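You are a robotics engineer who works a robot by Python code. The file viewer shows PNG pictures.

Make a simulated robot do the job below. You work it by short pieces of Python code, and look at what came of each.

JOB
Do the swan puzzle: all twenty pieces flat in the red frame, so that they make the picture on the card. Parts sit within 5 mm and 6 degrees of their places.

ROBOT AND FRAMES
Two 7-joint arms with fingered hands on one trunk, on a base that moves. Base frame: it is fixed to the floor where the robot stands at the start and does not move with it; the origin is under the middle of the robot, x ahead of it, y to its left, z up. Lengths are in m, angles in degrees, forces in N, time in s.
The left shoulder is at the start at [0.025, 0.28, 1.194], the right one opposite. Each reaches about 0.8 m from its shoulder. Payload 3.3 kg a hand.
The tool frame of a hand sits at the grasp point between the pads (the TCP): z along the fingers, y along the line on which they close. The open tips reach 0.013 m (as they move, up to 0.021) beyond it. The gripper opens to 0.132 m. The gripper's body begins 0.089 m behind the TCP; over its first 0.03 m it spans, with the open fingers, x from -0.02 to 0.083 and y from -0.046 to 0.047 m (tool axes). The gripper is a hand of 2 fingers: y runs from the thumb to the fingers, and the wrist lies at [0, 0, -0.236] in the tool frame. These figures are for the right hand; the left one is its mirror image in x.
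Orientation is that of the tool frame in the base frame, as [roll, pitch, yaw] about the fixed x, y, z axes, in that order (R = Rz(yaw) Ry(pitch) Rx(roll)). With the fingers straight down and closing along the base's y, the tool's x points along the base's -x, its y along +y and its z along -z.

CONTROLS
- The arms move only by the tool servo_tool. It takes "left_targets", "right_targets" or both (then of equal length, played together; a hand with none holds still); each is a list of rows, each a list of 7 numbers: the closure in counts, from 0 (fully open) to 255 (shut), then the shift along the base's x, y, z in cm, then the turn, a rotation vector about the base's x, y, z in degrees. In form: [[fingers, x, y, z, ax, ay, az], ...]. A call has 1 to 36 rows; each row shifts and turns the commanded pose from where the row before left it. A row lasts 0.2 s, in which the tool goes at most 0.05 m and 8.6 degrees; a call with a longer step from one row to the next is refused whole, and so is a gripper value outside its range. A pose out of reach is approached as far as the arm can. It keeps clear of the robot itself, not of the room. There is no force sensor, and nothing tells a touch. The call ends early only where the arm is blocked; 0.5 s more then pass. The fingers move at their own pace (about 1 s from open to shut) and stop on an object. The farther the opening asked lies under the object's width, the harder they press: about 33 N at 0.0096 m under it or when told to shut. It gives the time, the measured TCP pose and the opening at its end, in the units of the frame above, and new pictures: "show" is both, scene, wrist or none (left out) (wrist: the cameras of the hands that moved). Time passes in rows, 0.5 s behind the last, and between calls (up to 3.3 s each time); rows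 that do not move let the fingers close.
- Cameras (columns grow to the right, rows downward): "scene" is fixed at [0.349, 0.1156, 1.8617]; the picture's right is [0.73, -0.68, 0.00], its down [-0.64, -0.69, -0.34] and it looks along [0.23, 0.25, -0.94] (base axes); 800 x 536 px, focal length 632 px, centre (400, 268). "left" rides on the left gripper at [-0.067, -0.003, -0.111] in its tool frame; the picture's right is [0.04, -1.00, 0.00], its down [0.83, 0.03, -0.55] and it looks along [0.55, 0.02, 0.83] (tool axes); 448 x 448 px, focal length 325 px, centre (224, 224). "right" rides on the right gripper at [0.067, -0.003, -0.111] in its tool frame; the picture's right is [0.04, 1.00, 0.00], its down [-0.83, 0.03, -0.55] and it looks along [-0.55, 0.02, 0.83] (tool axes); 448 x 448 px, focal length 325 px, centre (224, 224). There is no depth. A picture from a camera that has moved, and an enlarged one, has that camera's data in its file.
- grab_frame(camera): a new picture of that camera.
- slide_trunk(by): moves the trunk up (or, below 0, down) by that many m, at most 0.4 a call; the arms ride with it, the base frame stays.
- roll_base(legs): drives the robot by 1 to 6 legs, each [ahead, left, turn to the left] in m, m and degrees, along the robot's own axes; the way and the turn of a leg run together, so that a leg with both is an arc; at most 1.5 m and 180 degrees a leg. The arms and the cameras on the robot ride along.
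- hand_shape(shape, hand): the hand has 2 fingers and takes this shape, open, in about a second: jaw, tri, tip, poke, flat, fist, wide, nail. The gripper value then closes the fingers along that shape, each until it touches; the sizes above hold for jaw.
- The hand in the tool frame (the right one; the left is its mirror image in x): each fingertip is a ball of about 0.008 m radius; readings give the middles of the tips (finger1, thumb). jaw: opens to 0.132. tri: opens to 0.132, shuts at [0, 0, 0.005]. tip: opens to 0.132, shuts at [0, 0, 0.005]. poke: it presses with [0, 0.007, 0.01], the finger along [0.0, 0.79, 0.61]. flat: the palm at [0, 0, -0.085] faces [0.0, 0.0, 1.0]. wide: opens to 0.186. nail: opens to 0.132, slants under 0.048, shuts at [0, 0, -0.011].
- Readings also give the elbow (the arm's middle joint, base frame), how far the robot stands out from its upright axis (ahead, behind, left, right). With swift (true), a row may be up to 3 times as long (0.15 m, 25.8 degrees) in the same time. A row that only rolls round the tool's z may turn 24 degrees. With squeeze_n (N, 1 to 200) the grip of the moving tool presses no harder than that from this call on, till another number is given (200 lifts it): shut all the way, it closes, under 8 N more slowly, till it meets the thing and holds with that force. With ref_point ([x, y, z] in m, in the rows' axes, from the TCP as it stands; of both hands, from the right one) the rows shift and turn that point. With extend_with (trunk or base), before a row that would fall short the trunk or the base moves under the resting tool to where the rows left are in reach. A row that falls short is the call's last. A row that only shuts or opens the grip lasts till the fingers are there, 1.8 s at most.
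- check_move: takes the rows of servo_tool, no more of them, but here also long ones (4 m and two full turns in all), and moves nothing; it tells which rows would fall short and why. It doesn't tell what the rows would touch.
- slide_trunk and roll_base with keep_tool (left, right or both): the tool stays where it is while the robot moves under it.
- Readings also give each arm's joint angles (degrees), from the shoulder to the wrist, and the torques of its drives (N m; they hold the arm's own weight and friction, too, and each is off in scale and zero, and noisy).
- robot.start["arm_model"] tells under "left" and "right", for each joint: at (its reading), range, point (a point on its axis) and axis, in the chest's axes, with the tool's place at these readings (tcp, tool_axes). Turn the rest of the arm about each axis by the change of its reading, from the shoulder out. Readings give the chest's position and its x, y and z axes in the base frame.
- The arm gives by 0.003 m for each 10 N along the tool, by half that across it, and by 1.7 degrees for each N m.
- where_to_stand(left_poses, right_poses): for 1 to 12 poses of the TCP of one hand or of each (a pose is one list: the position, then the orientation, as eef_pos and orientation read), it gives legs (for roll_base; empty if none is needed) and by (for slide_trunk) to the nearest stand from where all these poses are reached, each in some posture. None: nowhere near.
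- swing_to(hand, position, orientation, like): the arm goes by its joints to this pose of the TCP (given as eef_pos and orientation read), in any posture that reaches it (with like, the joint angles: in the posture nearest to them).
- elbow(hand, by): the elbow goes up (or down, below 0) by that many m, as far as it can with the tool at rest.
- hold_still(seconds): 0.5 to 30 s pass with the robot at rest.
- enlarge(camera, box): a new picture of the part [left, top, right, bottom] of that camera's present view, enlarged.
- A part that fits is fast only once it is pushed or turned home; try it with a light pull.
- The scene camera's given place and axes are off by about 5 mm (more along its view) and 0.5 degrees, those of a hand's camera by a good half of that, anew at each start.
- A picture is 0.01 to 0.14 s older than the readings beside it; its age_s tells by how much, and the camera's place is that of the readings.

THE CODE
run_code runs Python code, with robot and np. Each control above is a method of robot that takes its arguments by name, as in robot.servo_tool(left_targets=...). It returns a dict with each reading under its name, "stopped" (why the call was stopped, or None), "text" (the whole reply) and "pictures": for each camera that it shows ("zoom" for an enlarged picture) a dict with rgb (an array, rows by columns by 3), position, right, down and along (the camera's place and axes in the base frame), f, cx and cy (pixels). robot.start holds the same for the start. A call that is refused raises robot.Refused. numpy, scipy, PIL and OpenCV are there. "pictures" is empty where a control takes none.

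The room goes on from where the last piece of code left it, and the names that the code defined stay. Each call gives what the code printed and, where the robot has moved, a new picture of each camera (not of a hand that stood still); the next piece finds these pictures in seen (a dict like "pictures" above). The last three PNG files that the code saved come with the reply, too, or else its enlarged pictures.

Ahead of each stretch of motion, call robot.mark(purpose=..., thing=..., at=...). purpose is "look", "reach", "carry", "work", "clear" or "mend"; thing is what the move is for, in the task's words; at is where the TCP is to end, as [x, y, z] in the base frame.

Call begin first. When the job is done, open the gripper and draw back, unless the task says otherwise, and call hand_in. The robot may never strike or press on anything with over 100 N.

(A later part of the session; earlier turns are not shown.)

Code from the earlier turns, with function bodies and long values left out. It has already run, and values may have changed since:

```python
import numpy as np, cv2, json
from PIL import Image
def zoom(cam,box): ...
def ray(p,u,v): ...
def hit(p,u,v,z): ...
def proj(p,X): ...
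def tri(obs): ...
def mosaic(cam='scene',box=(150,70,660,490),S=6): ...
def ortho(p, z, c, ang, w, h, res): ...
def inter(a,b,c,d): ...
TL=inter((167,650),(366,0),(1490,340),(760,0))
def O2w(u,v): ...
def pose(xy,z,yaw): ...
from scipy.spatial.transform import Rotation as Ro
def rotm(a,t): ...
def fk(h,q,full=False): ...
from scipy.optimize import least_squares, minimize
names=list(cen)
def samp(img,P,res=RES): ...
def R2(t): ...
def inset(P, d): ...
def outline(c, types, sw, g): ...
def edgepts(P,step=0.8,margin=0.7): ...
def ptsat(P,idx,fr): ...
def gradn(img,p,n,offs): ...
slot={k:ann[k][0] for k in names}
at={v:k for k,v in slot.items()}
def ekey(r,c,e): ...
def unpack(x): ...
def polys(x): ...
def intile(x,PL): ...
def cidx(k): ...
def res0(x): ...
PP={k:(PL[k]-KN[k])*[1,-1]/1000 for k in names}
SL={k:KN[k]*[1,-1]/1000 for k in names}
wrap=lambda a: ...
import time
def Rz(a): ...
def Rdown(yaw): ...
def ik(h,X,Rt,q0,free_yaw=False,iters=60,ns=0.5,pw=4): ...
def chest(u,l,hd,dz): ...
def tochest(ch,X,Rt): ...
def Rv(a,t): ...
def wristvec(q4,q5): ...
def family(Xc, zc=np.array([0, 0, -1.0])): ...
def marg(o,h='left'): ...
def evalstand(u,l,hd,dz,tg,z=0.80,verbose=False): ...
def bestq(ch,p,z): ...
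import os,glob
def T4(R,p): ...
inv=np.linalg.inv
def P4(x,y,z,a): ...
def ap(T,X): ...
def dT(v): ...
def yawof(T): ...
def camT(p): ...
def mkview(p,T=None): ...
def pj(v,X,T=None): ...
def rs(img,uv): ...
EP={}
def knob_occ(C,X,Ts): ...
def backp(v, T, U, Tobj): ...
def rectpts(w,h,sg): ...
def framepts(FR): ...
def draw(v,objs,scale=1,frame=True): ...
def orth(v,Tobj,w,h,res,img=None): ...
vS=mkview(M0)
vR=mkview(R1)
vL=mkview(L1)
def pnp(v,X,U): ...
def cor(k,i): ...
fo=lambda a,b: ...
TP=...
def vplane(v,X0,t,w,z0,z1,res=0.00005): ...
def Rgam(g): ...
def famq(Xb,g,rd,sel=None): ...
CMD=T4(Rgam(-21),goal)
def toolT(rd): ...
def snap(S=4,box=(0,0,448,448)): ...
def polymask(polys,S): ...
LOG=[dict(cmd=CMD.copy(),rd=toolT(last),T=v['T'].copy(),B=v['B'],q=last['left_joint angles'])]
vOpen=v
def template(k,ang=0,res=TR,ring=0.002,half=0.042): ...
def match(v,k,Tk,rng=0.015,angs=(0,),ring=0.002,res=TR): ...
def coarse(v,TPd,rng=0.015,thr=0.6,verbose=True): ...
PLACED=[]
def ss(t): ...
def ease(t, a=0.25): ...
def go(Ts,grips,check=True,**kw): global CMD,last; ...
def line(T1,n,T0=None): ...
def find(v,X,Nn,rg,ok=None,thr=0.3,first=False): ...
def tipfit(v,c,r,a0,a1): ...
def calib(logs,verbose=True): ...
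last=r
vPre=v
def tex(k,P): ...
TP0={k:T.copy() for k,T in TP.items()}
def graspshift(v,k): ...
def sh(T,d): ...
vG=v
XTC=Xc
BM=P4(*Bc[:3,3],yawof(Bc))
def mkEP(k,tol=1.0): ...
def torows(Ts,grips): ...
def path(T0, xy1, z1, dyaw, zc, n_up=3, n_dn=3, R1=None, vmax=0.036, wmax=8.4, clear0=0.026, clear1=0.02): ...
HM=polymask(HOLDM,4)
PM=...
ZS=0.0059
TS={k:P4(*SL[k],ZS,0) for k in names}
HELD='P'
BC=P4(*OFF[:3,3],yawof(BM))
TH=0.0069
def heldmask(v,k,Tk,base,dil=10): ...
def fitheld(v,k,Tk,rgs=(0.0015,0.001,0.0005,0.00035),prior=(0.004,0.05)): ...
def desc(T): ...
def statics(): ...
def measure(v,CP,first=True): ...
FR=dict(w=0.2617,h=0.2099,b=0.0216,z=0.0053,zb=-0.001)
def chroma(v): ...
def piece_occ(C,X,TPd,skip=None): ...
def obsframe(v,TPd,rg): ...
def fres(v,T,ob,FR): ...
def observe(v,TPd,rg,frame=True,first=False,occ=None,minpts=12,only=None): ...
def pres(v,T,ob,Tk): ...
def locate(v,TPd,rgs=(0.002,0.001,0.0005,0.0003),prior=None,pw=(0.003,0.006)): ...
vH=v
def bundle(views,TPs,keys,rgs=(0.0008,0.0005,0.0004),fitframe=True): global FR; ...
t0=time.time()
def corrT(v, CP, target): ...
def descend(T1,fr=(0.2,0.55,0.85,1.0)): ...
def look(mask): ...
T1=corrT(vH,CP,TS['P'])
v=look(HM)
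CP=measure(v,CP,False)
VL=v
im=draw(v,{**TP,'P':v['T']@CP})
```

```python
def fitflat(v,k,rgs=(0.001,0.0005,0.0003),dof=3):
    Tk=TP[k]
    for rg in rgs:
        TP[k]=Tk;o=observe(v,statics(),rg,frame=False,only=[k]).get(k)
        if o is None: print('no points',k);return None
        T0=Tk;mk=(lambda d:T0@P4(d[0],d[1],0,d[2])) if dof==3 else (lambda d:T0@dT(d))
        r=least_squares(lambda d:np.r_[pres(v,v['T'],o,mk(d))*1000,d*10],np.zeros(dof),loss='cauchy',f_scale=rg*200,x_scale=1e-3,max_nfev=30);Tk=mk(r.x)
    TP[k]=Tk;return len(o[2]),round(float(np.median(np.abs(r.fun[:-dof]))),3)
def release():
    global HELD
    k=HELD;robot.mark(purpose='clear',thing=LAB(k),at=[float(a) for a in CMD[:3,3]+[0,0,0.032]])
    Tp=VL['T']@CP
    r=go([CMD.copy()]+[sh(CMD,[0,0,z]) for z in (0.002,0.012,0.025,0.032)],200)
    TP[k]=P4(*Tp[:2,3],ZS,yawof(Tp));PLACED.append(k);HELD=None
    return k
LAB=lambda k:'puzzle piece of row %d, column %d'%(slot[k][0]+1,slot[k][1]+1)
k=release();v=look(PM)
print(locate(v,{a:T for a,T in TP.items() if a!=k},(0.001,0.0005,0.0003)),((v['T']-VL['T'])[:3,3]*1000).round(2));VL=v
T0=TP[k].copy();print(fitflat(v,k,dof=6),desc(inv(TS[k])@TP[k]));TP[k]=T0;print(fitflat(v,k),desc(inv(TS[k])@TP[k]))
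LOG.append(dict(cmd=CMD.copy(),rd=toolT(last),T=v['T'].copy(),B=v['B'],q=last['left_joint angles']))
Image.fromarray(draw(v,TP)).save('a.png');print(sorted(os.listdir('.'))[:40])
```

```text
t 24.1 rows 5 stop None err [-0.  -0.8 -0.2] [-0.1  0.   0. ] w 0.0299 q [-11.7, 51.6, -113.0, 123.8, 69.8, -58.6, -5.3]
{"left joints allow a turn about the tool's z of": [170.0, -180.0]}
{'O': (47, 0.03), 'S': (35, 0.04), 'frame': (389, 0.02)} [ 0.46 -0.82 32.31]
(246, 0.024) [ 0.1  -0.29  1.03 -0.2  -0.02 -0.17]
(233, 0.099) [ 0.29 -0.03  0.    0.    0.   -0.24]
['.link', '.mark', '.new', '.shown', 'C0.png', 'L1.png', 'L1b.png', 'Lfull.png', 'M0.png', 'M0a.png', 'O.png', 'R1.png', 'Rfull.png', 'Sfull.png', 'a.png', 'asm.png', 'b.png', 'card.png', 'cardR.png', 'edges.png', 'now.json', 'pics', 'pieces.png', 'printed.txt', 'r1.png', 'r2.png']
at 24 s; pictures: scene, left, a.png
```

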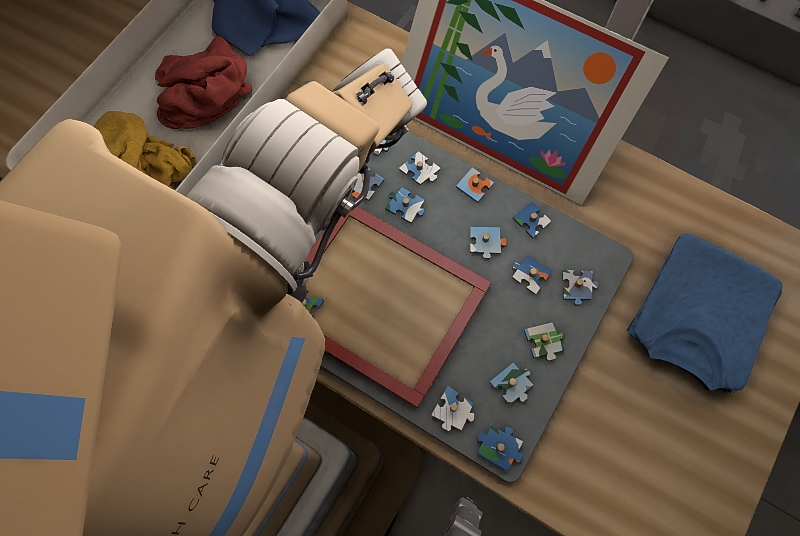

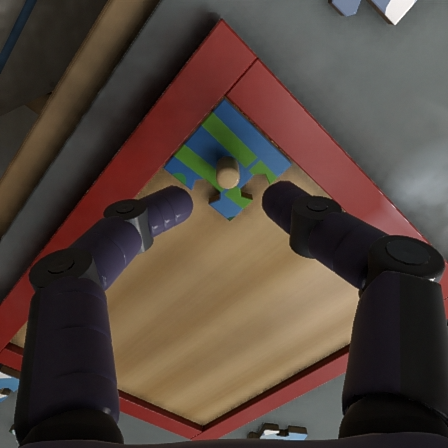

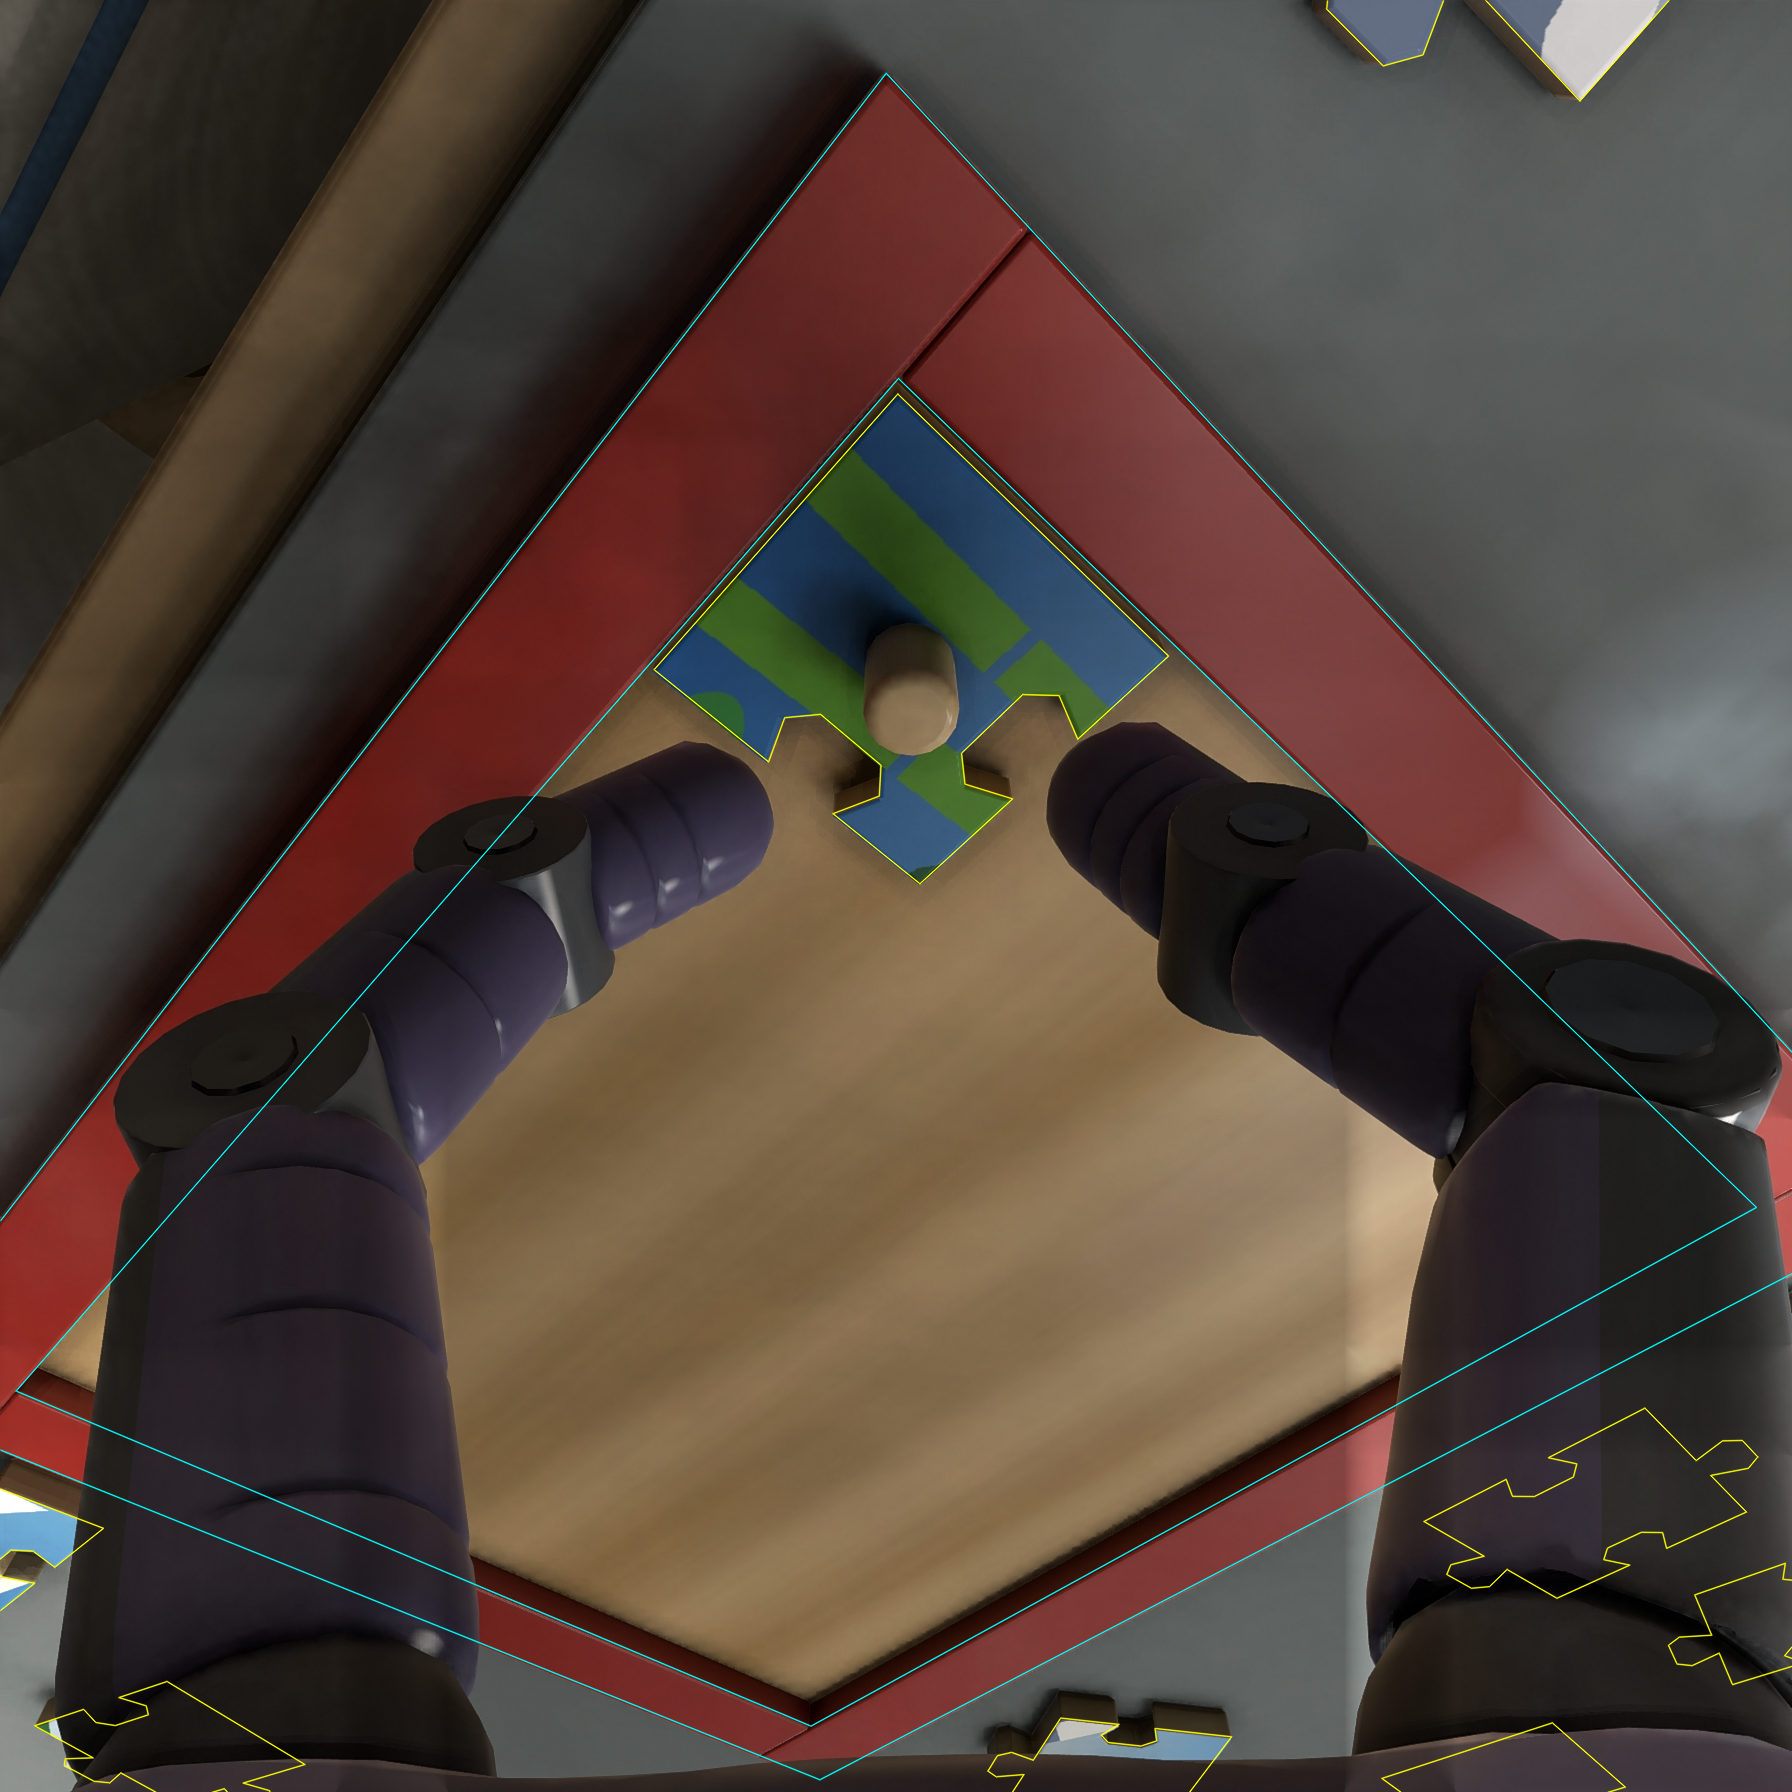

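```python
vC=v
for w,ks in ((vPre,'PQ'),(vG,'PQ'),(vOpen,'PQRH')):
    for k in ks:
        T0=TP[k] if k!='P' else vG['T']@inv(vG['T'])@TP0['P'];pl=list(PLACED);PLACED.clear()
        Tk,inf=fitheld(w,k,T0,(0.0005,0.0003),prior=(0.01,0.1));PLACED.extend(pl);print(k,inf,desc(inv(T0)@Tk))
for a,b in zip(LOG[:-1],LOG[1:]):
    pred=a['T']@inv(a['cmd']@XTC)@b['cmd'];print('tool dev',((b['T']@inv(XTC)-pred)[:3,3]*1000).round(2),desc(inv(pred)@b['T']@inv(XTC))[3:])
def rayM(w,u,v_,S,off=(0,0)):
    d=w['T'][:3,:3]@np.array([((u-off[0])*S-w['cx'])/w['f'],((v_-off[1])*S-w['cy'])/w['f'],1]);return w['T'][:3,3],d
def hitM(r,z): return r[0]+r[1]*(z-r[0][2])/r[1][2]
for z in (0.05,0.07,0.09,0.11):
    print(z,'scene rim',hitM(rayM(vS,170,205,6,(150,70)),z).round(3),hitM(rayM(vS,300,32,6,(150,70)),z).round(3),'hand',hitM(rayM(vL,200,347,6,(40,0)),z).round(3))
print('foot',hitM(rayM(vL,200,322,6,(40,0)),-0.01).round(3),hitM(rayM(vS,165,245,6,(150,70)),-0.01).round(3))
print({k:(TP[k][:2,3]*1000).round(0).tolist() for k in 'NMLKABCDE'})
# card plane from its picture corners
Uc=np.array([TL,(1490,340),(1068,1110),(167,650)])/6+[385,0]
Kc=np.array([[631.6,0,400],[0,631.6,268],[0,0,1]]);ob=np.array([[0,4,0],[5,4,0],[5,0,0],[0,0,0]],float)
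_,rv,tv=cv2.solvePnP(ob,Uc,Kc,None,flags=cv2.SOLVEPNP_IPPE);Rc_=vS['T'][:3,:3]@cv2.Rodrigues(rv)[0];print('card up',Rc_[:,1].round(3),'foot',hitM(rayM(vS,582.5,205,6,(150,70)),-0.01).round(3))
```

```text
P (246, 0.03) [ 0.08 -0.36  0.11 -0.37 -0.07  0.  ]
Q (261, 0.029) [ 0.07  0.01 -0.18 -0.01 -0.01 -0.01]
P (167, 0.003) [ 0.16 -0.31 -0.21 -0.03 -0.21 -0.02]
Q (170, 0.004) [ 0.08 -0.01 -0.17 -0.11  0.01 -0.03]
P (264, 0.034) [ 0.02 -0.46  0.49 -0.85 -0.1  -0.03]
Q (283, 0.031) [ 0.11 -0.02 -0.36 -0.05 -0.12 -0.03]
R (280, 0.034) [-0.06 -0.02 -0.12 -0.19 -0.   -0.02]
H (208, 0.029) [-0.04  0.1  -0.16 -0.2   0.14  0.05]
tool dev [ 0.67 -0.57  0.3 ] [-0.05  0.03 -0.05]
tool dev [-0.09  0.22  0.03] [-0.03  0.03 -0.01]
tool dev [-0.84 -0.07 -1.85] [-0.11  0.41  0.02]
tool dev [ 0.57 -0.92  0.87] [-0.01 -0.18  0.12]
0.05 scene rim [-0.396 -0.059  0.05 ] [-0.412  0.367  0.05 ] hand [-0.405  0.089  0.05 ]
0.07 scene rim [-0.385 -0.062  0.07 ] [-0.4    0.355  0.07 ] hand [-0.377  0.085  0.07 ]
0.09 scene rim [-0.373 -0.066  0.09 ] [-0.388  0.343  0.09 ] hand [-0.35   0.082  0.09 ]
0.11 scene rim [-0.361 -0.07   0.11 ] [-0.376  0.33   0.11 ] hand [-0.322  0.078  0.11 ]
foot [-0.384  0.091 -0.01 ] [-0.389 -0.115 -0.01 ]
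{'N': [-317.0, -97.0], 'M': [-305.0, -23.0], 'L': [-291.0, 62.0], 'K': [-308.0, 158.0], 'A': [-267.0, 227.0], 'B': [-180.0, 261.0], 'C': [-73.0, 257.0], 'D': [33.0, 281.0], 'E': [158.0, 274.0]}
card up [-0.008  0.5    0.866] foot [ 0.223  0.353 -0.01 ]
at 24 s; pictures: none, as the robot has not moved
```

```python
ZS=0.0069;TS={k:P4(*SL[k],ZS,0) for k in names}
TP['P'][2,3]=ZS;print(fitflat(vC,'P',(0.0005,0.0003)),desc(inv(TS['P'])@TP['P']))
GC=ap(inv(XTC),np.array([0.0004,0.0001,0.0151]))   # piece origin in the camera frame for a good grasp
def gam(T): return (np.degrees(yawof(T))+180-15.7)%360
def fitpred():
    global BC,XP,GPR
    B0=BC.copy()
    def un(x): return B0@dT(x[:6]),XTC@dT(x[6:12])
    def errs(x):
        B,X=un(x);o=[]
        for L in LOG:
            Ta=L['T']@inv(XTC);Tp=inv(B)@L['cmd']@X@inv(XTC)
            o.append(np.r_[Ta[:3,3]-Tp[:3,3],Ro.from_matrix(Ta[:3,:3]@Tp[:3,:3].T).as_rotvec()])
        return np.array(o)
    w=np.array([L.get('w',1.0) for L in LOG])[:,None]
    r=least_squares(lambda x:np.r_[(errs(x)*w/[.0005,.0005,.0005,.002,.002,.002]).ravel(),x[6:9]/0.001,x[9:12]/0.003,x[3:5]/0.003],np.zeros(12),x_scale=1e-3)
    BC,XP=un(r.x);E=errs(r.x);F=np.array([feat(L['cmd']) for L in LOG])
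    GPR=(F,np.linalg.solve(kern(F,F)+np.diag(0.3/w[:,0]**2),E));return E
def feat(T): return np.r_[T[:3,3]/0.2,T[:2,0]*0.5]
def kern(A,B): return np.exp(-0.5*((A[:,None]-B[None])**2).sum(-1))
def predict(C):
    Tp=inv(BC)@C@XP@inv(XTC);e=(kern(feat(C)[None],GPR[0])@GPR[1])[0]
    return T4(Ro.from_rotvec(e[3:]).as_matrix()@Tp[:3,:3],Tp[:3,3]+e[:3])@XTC
def log(v,w=1.0):
    global VL
    VL=v;LOG.append(dict(cmd=CMD.copy(),rd=toolT(last),T=v['T'].copy(),B=v['B'],q=last['left_joint angles'],w=w));fitpred()
LOG[-1]['w']=0.3;LOG[0]['w']=0.5
print((fitpred()*1000).round(2))
def solvecmd(R,ptc,Xm):
    C=T4(R,ap(BC,Xm))
    for _ in range(4): C[:3,3]+=BC[:3,:3]@(Xm-ap(predict(C),ptc))
    return C
def q7at(C): return famq(C[:3,3],gam(C),last)[6]
def reach(k,gp,up=0.003):
    C=solvecmd(Rgam(gp),GC,TP[k][:3,3]+[0,0,up])
    dyaw=wrap(gp-gam(CMD));q7a=last['left_joint angles'][6];q7b=q7at(C)
    dyaw=min((dyaw-360,dyaw,dyaw+360),key=lambda d:abs(q7a+d-q7b));print('reach',k,'dyaw',round(dyaw),'q7',q7a,round(q7b))
    robot.mark(purpose='reach',thing=LAB(k),at=[float(a) for a in C[:3,3]-[0,0,up]])
    Ts=path(CMD,C[:2,3],C[2,3],dyaw,CMD[2,3],n_up=1,n_dn=4,R1=C[:3,:3])
    go(Ts,200)
def lookp(mask):
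    p=snap(4);v=mkview(p,predict(CMD));v['mask']=mask;v['cmd']=CMD.copy();return v
def seegrasp(k):
    v=lookp(PM);T0=v['T'].copy()
    b=match(v,k,TP[k],0.006,res=0.0003)
    if b[0]>0.55: v['T'][:3,3]-=TP[k][:3,:3]@[b[1],b[2],0]
    info=locate(v,TP,(0.0012,0.0007,0.0004,0.0003),prior=T0);Tk=TP[k].copy();ff=fitflat(v,k,(0.0005,0.0003))
    d=TP[k][:3,3]-ap(v['T'],GC)
    print('match',np.round(b,4),info,ff,'piece moved',desc(inv(Tk)@TP[k]),'\nerr vs pred',((v['T']@inv(XTC)-T0@inv(XTC))[:3,3]*1000).round(2),'to go',(d*1000).round(2))
    log(v);return v,d
def show(v,crop=False,name='a.png'):
    o=dict(TP)
    if HELD:o[HELD]=v['T']@CP
    im=draw(v,o)
    (Image.fromarray(im[100:1200,350:1450]).resize((1320,1320),Image.BICUBIC) if crop else Image.fromarray(im).resize((1200,1200),Image.LANCZOS)).save(name)
reach('T',137)
v,d=seegrasp('T');show(v)
```

```text
(247, 0.032) [ 0.11 -0.29  0.    0.    0.   -0.14]
[[-0.33  0.64 -0.17  0.05 -0.66 -0.68]
 [ 0.17 -0.14  0.14 -0.13  0.38  0.13]
 [-0.01  0.02  0.17 -0.36  1.08  0.34]
 [-0.11  0.05 -0.31  0.67 -0.3  -0.08]
 [ 0.4  -0.9   0.56 -1.65  1.75 -2.23]]
reach T dyaw 2 q7 -5.3 98
t 28.1 rows 17 stop None err [ 1.2 -0.3  0.8] [-0.1  0.4  0. ] w 0.0301 q [47.6, 30.0, -82.1, 75.2, -63.9, -30.3, 82.2]
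{"left joints allow a turn about the tool's z of": [290.0, -270.0]}
match [ 0.8251 -0.0006  0.0012  0.      0.7005] {'R': (23, 0.1), 'S': (120, 0.01), 'T': (220, 0.03)} (220, 0.032) piece moved [-0.   -0.    0.    0.    0.   -0.02] 
err vs pred [ 0.91 -0.9  -0.23] to go [-0.89  0.97 -2.77]
at 28 s; pictures: scene, left, a.png
```

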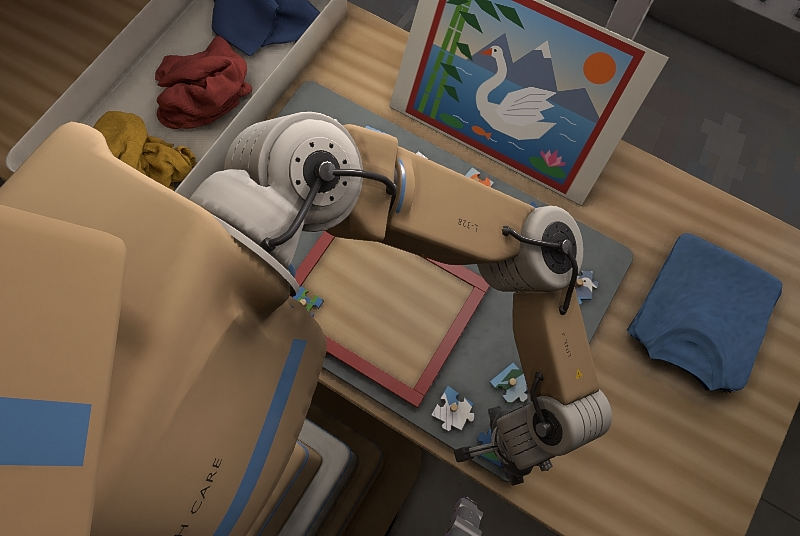

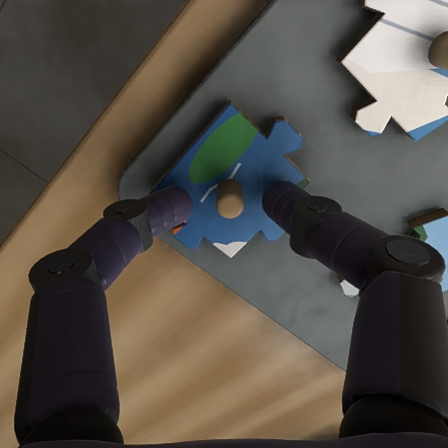

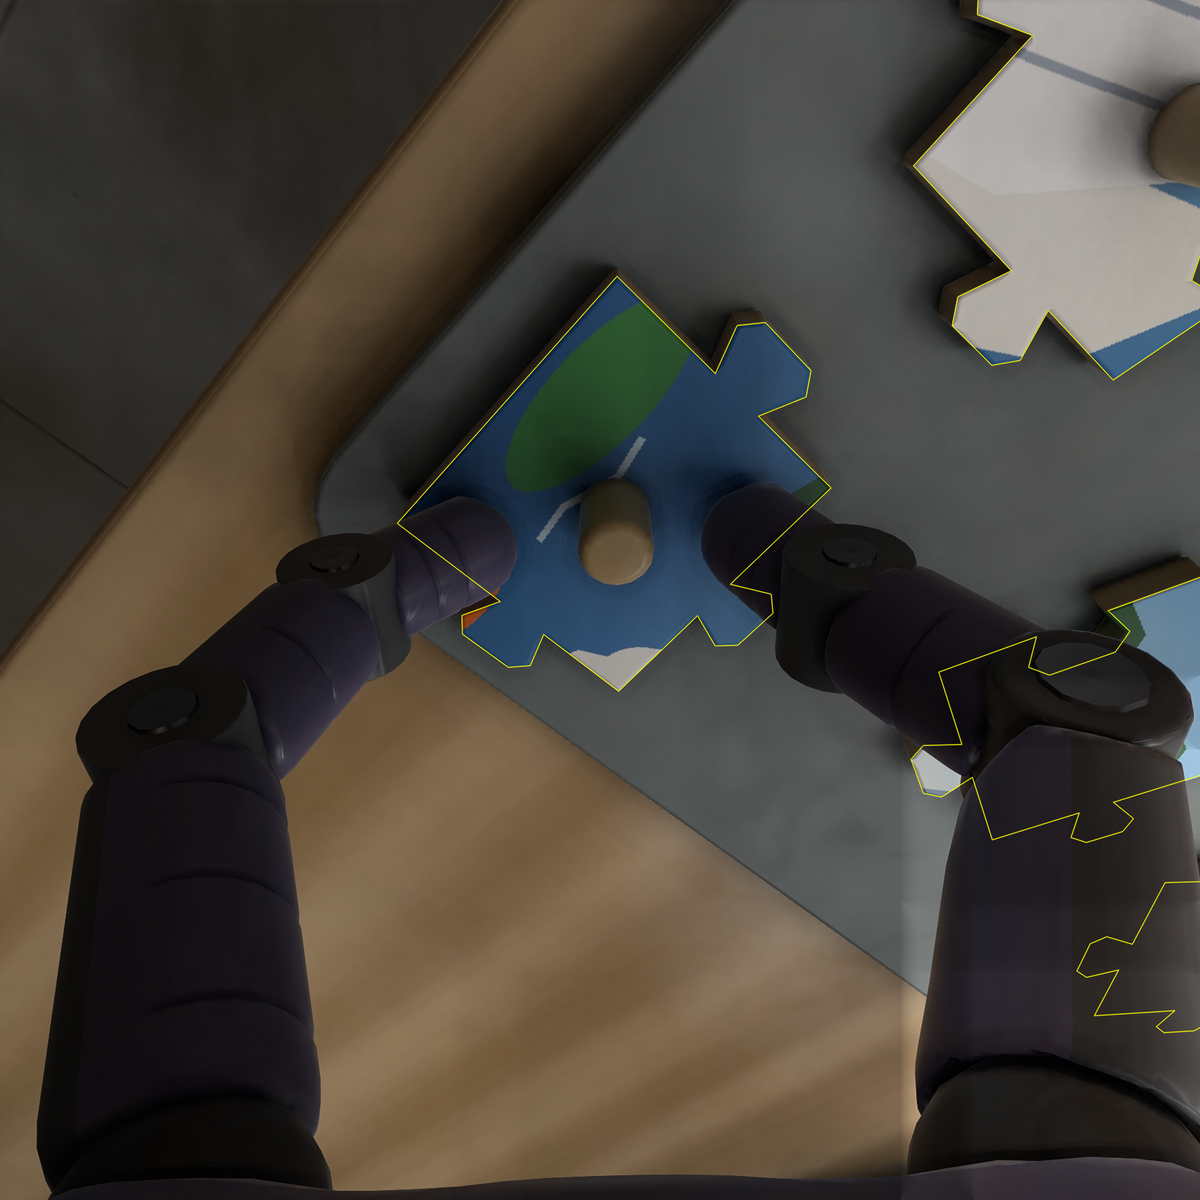

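```python
def fitheld(v,k,Tk,rgs=(0.0015,0.001,0.0005,0.0003),prior=None,pw=(0.00015,0.004)):
    Tp=Tk.copy() if prior is None else prior
    for rg in rgs:
        o=observe(v,{k:Tk},rg,frame=False)[k];T0=Tk
        def res(d):
            T=T0@dT(d);E=inv(Tp)@T;R=pres(v,v['T'],o,T)*1000;c=rg*200;R=np.sign(R)*c*np.sqrt(np.log1p((R/c)**2))
            return np.r_[R,E[2,3]/pw[0]*0.3,Ro.from_matrix(E[:3,:3]).as_rotvec()[:2]/pw[1]*0.3]
        r=least_squares(res,np.zeros(6),x_scale=1e-3,max_nfev=30);Tk=T0@dT(r.x)
    return Tk,(len(o[2]),round(float(np.median(np.abs(pres(v,v['T'],o,Tk))))*1000,3))
def grasp(k,d):
    global HELD,CP,CP0
    C=sh(CMD,BC[:3,:3]@d);go([C,C.copy()],[200,255],squeeze_n=8);HELD=k
    v=lookp(HM);v['T']=VL['T'].copy();v['T'][:3,3]+=d;T0=v['T'].copy()
    info=locate(v,TP,(0.001,0.0005,0.0003),pw=(0.0005,0.002))
    Tk,inf=fitheld(v,k,TP[k],(0.001,0.0005,0.0003));CP=inv(v['T'])@Tk;CP0=CP.copy()
    print(info,'cam dev',((v['T']-T0)[:3,3]*1000).round(2),'held',inf,'moved',desc(inv(TP[k])@Tk),'in tool',desc(XTC@CP));log(v,0.5)
    return v
def nbrs(k):
    r,c=slot[k];return [at[q] for q in ((r+1,c),(r,c-1),(r-1,c),(r,c+1),(r+1,c-1),(r+1,c+1)) if q in at and at[q] in PLACED]
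def dense(k):
    P=PP[k];return np.vstack([np.linspace(P[i],P[(i+1)%len(P)],max(2,int(np.linalg.norm(P[i]-P[(i+1)%len(P)])/0.001)),endpoint=False) for i in range(len(P))])
def ap2(T,P): return P@T[:2,:2].T+T[:2,3]
def sdist(Q,P):
    a=P[None];e=np.roll(P,-1,0)[None]-a;w=Q[:,None]-a;t=((w*e).sum(-1)/(e*e).sum(-1)).clip(0,1);d=np.linalg.norm(w-t[...,None]*e,axis=-1).min(1)
    y=Q[:,1:2];ins=(((a[...,1]>y)!=(a[...,1]+e[...,1]>y))&(Q[:,0:1]<a[...,0]+e[...,0]*(y-a[...,1])/np.where(e[...,1]==0,1e-12,e[...,1]))).sum(1)%2==1
    return np.where(ins,-d,d)
def gaps(k,Tk):
    Q=ap2(Tk,dense(k));o={n:min(sdist(Q,ap2(TP[n],PP[n])).min(),sdist(ap2(TP[n],PP[n]),ap2(Tk,PP[k])).min()) for n in nbrs(k)}
    o['fr']=min((FR['w']/2-np.abs(Q[:,0])).min(),(FR['h']/2-np.abs(Q[:,1])).min())
    return {n:round(float(x)*1000,2) for n,x in o.items()}
def target(k,lam=0.6):
    D=dense(k);Q0=ap2(TS[k],D);sel={n:sdist(Q0,ap2(TS[n],PP[n])) for n in nbrs(k)}
    def f(x):
        Q=ap2(TS[k]@P4(x[0]/1000,x[1]/1000,0,x[2]/25),D);R=[x*[lam,lam,lam*1.5]]
        for n,d0 in sel.items():
            m=d0<0.0008
            if m.sum()>5:R.append((sdist(Q[m],ap2(TP[n],PP[n]))-d0[m])*1000*np.sqrt(2/m.sum()))
        R.append(np.maximum(0,0.7-(FR['w']/2-np.abs(Q[:,0]))*1000));R.append(np.maximum(0,0.7-(FR['h']/2-np.abs(Q[:,1]))*1000))
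        return np.concatenate(R)
    x=least_squares(f,np.zeros(3),diff_step=None).x
    return TS[k]@P4(x[0]/1000,x[1]/1000,0,x[2]/25)
def carry(k,hover=0.0125):
    Tg=target(k);Tp=VL['T']@CP;rot=wrap(np.degrees(yawof(Tg)-yawof(Tp)))
    R1=Rz(rot)@CMD[:3,:3];C=solvecmd(R1,CP[:3,3],Tg[:3,3]+[0,0,hover])
    e=wrap(np.degrees(yawof(Tg)-yawof(predict(C)@CP)));rot+=e;C=solvecmd(Rz(rot)@CMD[:3,:3],CP[:3,3],Tg[:3,3]+[0,0,hover])
    q7a=last['left_joint angles'][6];q7b=q7at(C);rot=min((rot-360,rot,rot+360),key=lambda d:abs(q7a+d-q7b));print('carry',k,'rot',round(rot),'q7',q7a,round(q7b),'gamma',round(gam(C)))
    robot.mark(purpose='carry',thing=LAB(k),at=[float(a) for a in C[:3,3]-[0,0,hover]])
    go(path(CMD,C[:2,3],C[2,3],rot,CMD[2,3]+0.042,n_up=3,n_dn=4),255)
def seeheld(first=True,rel=False):
    global CP,TG
    k=HELD;v=lookp(HM)
    if rel: v['T']=VL['T']@inv(VL['cmd']@XTC)@CMD@XTC
    T0=v['T'].copy()
    Tk,inf=fitheld(v,k,v['T']@CP,(0.001,0.0005,0.0003) if first else (0.0005,0.0003),prior=v['T']@CP0);dC=desc(inv(CP)@inv(v['T'])@Tk);CP=inv(v['T'])@Tk
    v['mask']=heldmask(v,k,Tk,HM,6)
    info=locate(v,statics(),(0.0025,0.0015,0.0008,0.0004,0.0003) if first else (0.0008,0.0004,0.0003),pw=(0.002,0.004) if first else (0.0007,0.002))
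    nb={}
    for n in nbrs(k)[:2]:
        if n in v['obs'] and len(v['obs'][n][2])>90:
            Tn=TP[n].copy();fitflat(v,n,(0.0003,));nb[n]=desc(inv(Tn)@TP[n])[[0,1,5]].tolist()
    TG=target(k);Tp=v['T']@CP
    print('held',inf,'slip',dC,'| static',info,'| nb moved',nb,'\n dev',((v['T']@CP-T0@CP)[:3,3]*1000).round(2),'target',desc(inv(TS[k])@TG)[[0,1,5]],gaps(k,TG),'\n vs target',desc(inv(TG)@Tp),'gaps',gaps(k,Tp))
    log(v,1.0 if first else 0.5);return v
v=grasp('T',d)
if 0.006<last['left_grip_width']<0.013:
    carry('T');v=seeheld()
show(v,True)
```

```text
t 29.2 rows 2 stop None err [ 0.2 -0.9  0.2] [-0.1  0.4  0. ] w 0.0134 q [47.3, 30.1, -82.2, 74.8, -63.3, -30.3, 81.7]
{"left joints allow a turn about the tool's z of": [290.0, -270.0]}
{'R': (20, 0.03), 'S': (120, 0.03), 'T': (114, 0.1)} cam dev [-0.11  0.93 -0.16] held (212, 0.029) moved [ 0.83 -0.6  -0.08 -0.14  0.07  0.22] in tool [  -0.05    1.94   15.02 -179.99   -0.17   44.69]
at 29 s; pictures: scene, left, a.png
```

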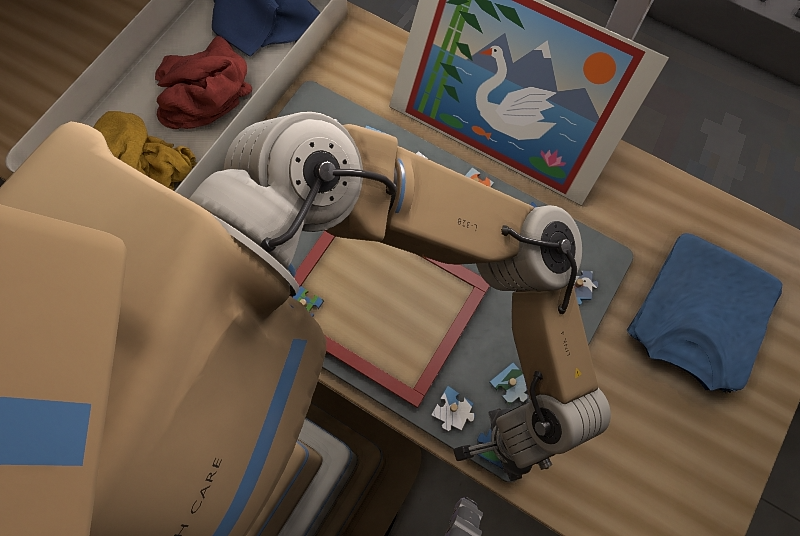

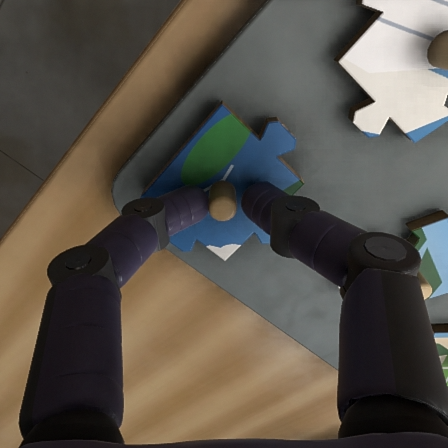

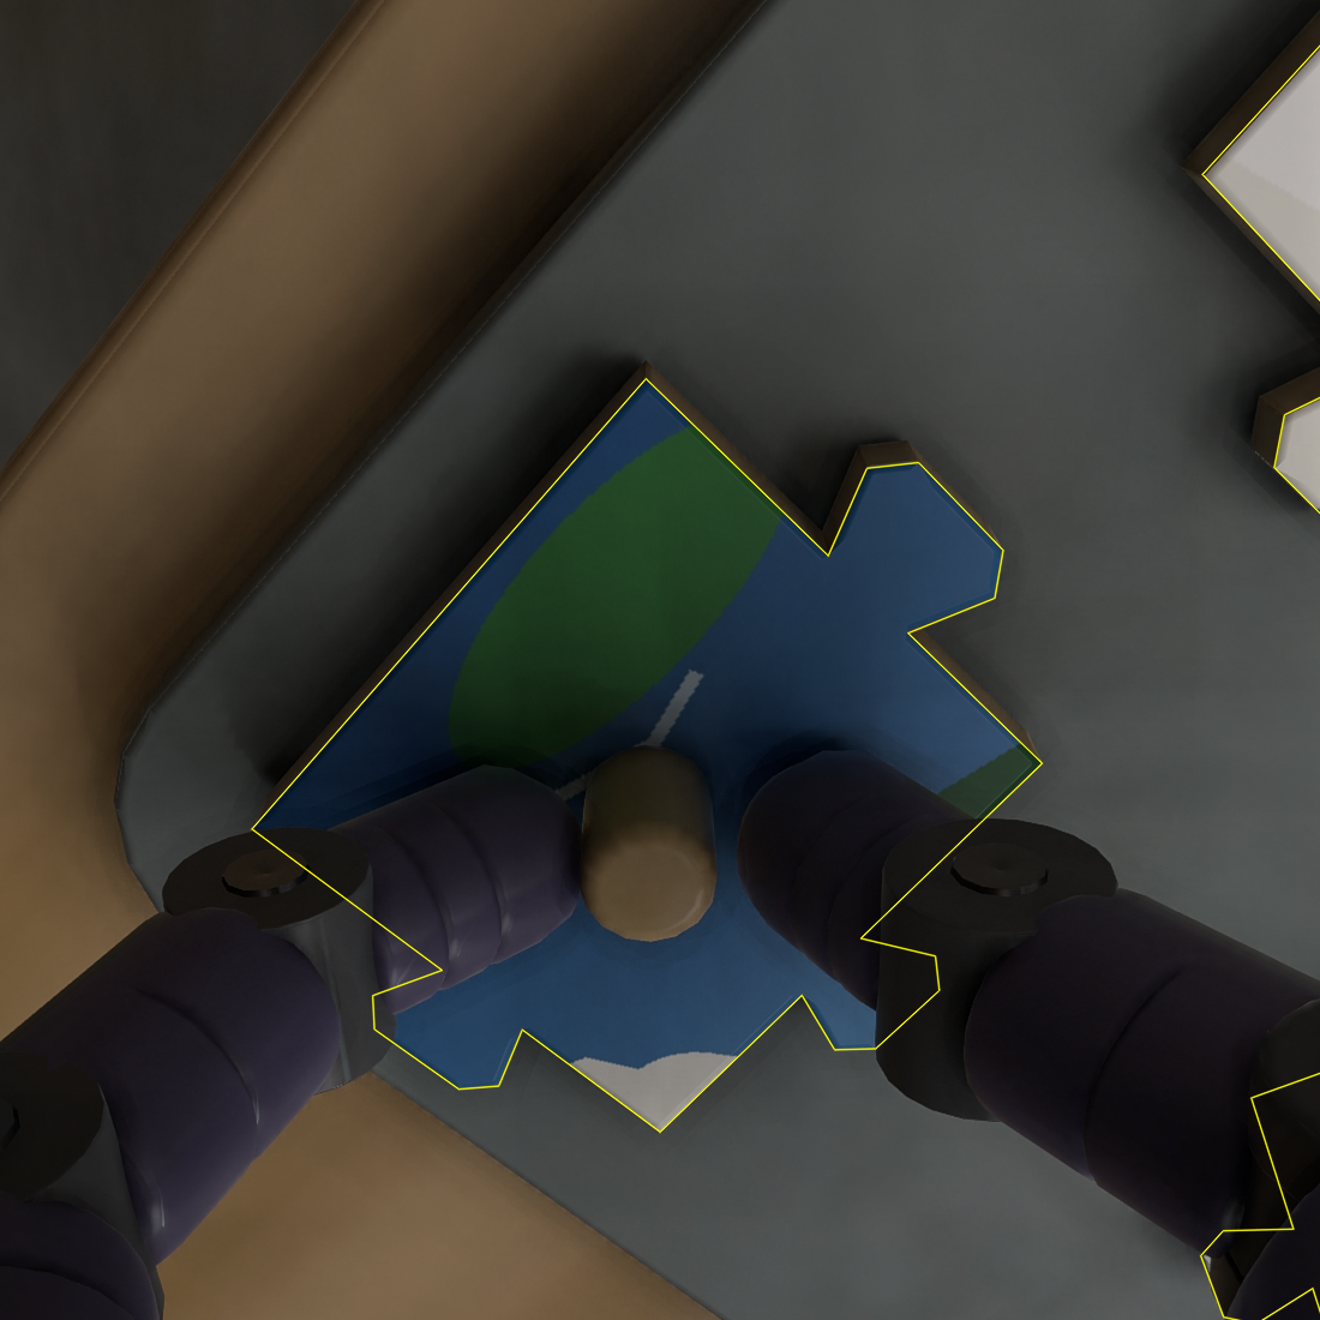

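```python
def carry(k,hover=0.0125,wait=0):
    Tg=target(k);Tp=VL['T']@CP;rot=wrap(np.degrees(yawof(Tg)-yawof(Tp)))
    R1=Rz(rot)@CMD[:3,:3];C=solvecmd(R1,CP[:3,3],Tg[:3,3]+[0,0,hover])
    e=wrap(np.degrees(yawof(Tg)-yawof(predict(C)@CP)));rot+=e;C=solvecmd(Rz(rot)@CMD[:3,:3],CP[:3,3],Tg[:3,3]+[0,0,hover])
    q7a=last['left_joint angles'][6];q7b=q7at(C);rot=min((rot-360,rot,rot+360),key=lambda d:abs(q7a+d-q7b));print('carry',k,'rot',round(rot),'q7',q7a,round(q7b),'gamma',round(gam(C)))
    robot.mark(purpose='carry',thing=LAB(k),at=[float(a) for a in C[:3,3]-[0,0,hover]])
    go([CMD.copy()]*wait+path(CMD,C[:2,3],C[2,3],rot,CMD[2,3]+0.042,n_up=3,n_dn=5),255)
Tt=XTC@CP;Tt[1,3]=0.0001;CP=inv(XTC)@Tt;CP0=CP.copy();LOG.pop();fitpred()
carry('T',wait=2);v=seeheld();show(v,True)
```

```text
carry T rot -2 q7 81.7 29 gamma 135
t 33.7 rows 20 stop None err [ 1.6 -0.2  1.9] [-0.   0.   0.1] w 0.0093 q [8.7, 56.0, -117.2, 123.5, 34.1, -64.4, 29.1]
{"left joints allow a turn about the tool's z of": [220.0, -220.0]}
held (205, 0.035) slip [ 0.46 -0.94  0.01  0.07  0.14 -0.2 ] | static {'P': (227, 0.03), 'S': (56, 0.05), 'frame': (296, 0.03)} | nb moved {'P': [-0.01, 0.03, 0.02]} 
 dev [0.15 0.57 0.75] target [ 0.09 -0.14  0.08] {'P': 0.54, 'fr': 0.81} 
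 vs target [ 0.61 -0.38 13.26  0.17  0.25 -0.1 ] gaps {'P': 0.24, 'fr': 0.45}
at 34 s; pictures: scene, left, a.png
```

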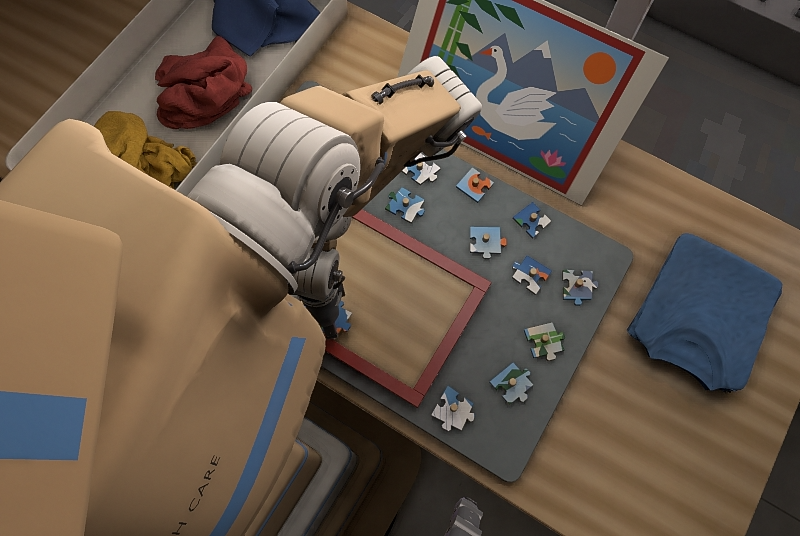

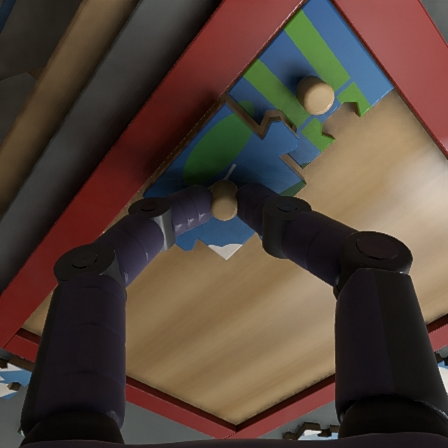

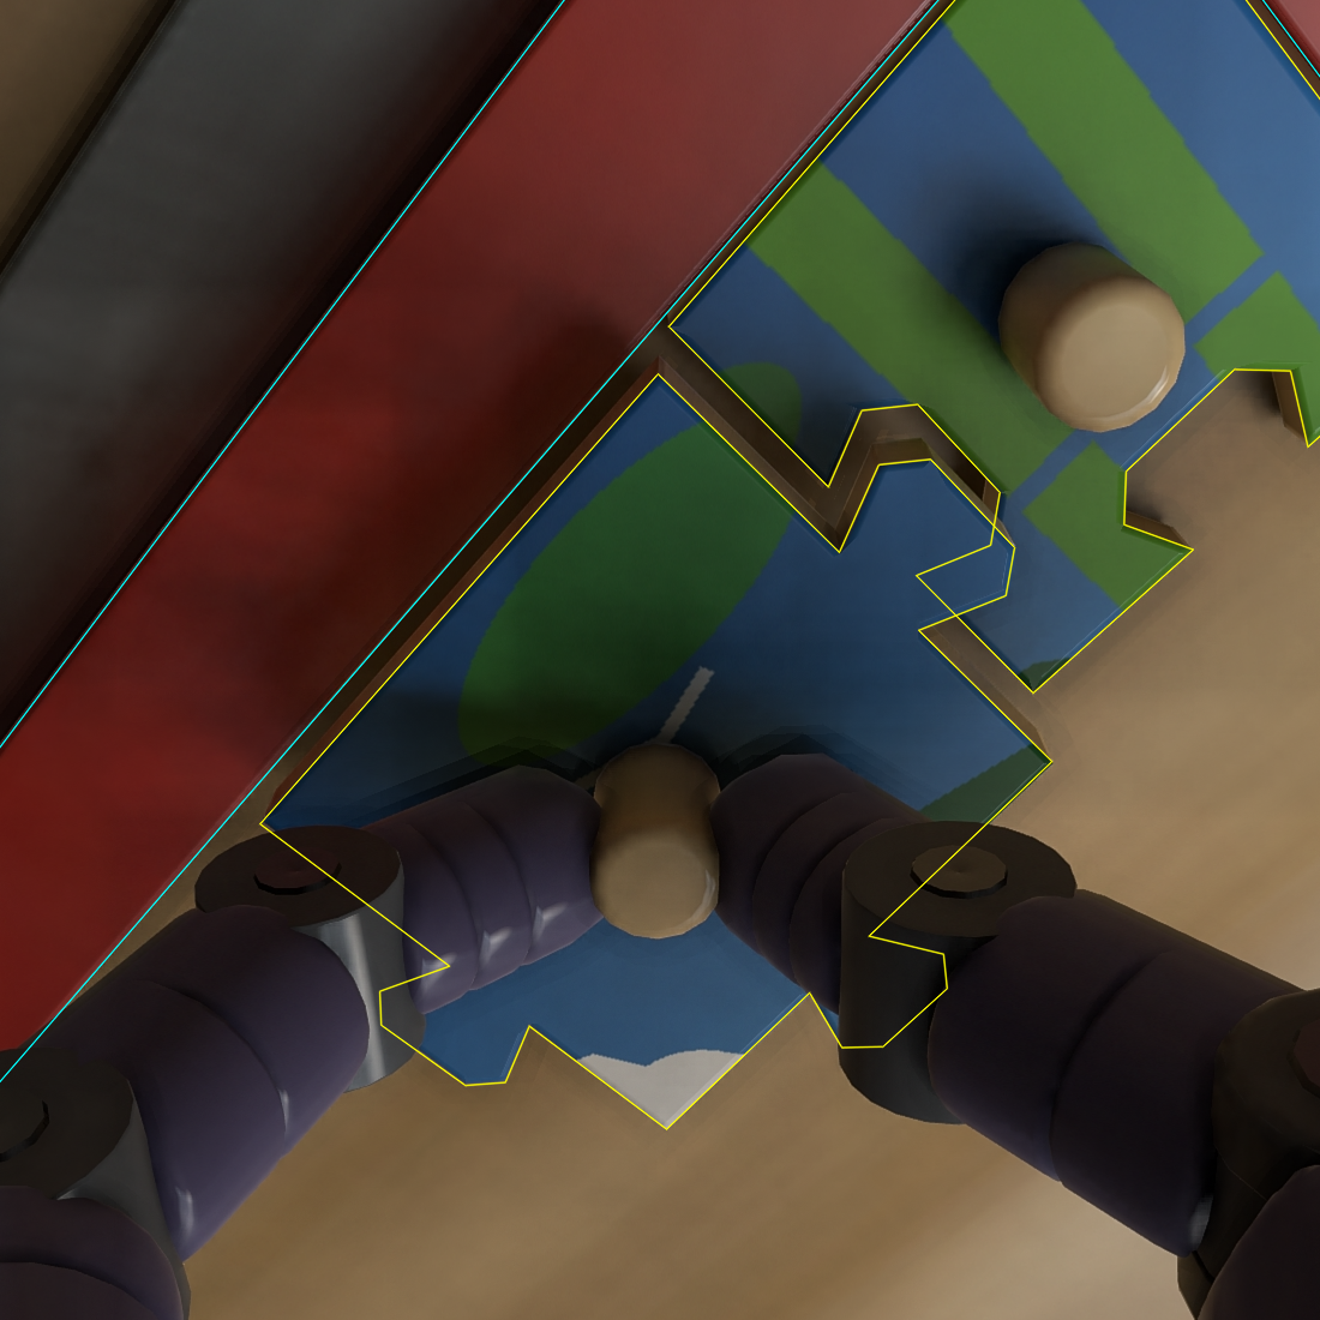

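```python
def corrT(v,CP,tg):
    Tp=v['T']@CP;dyaw=wrap(np.degrees(yawof(tg)-yawof(Tp)));m=np.array([0,0,-0.004])
    d=BC[:3,:3]@(ap(tg,m)-ap(Tp,m));pt=ap(XTC@CP,m);R1=Rz(dyaw)@CMD[:3,:3]
    return T4(R1,ap(CMD,pt)+d-R1@pt)
def lower(h,fr):
    T1=corrT(VL,CP,sh(TG,[0,0,h]));print('lower',((T1[:3,3]-CMD[:3,3])*1000).round(2));go(descend(T1,fr),255)
lower(0.0082,(0.6,1.0));v=seeheld(False,True);show(v,True)
```

```text
lower [ 0.19  0.68 -5.06]
t 34.3 rows 2 stop None err [ 1.2 -0.2  0.3] [-0.   0.   0.1] w 0.0093 q [8.6, 55.7, -116.5, 122.1, 31.9, -63.7, 31.1]
{"left joints allow a turn about the tool's z of": [220.0, -220.0]}
held (204, 0.036) slip [-0.   -0.    0.    0.    0.01  0.  ] | static {'P': (172, 0.01), 'S': (40, 0.05), 'frame': (265, 0.03)} | nb moved {'P': [-0.01, 0.01, -0.04]} 
 dev [-0.36 -0.29 -0.27] target [ 0.08 -0.15  0.07] {'P': 0.54, 'fr': 0.81} 
 vs target [-0.33 -0.29  7.93  0.15  0.28 -0.05] gaps {'P': 0.24, 'fr': 0.54}
at 34 s; pictures: scene, left, a.png
```

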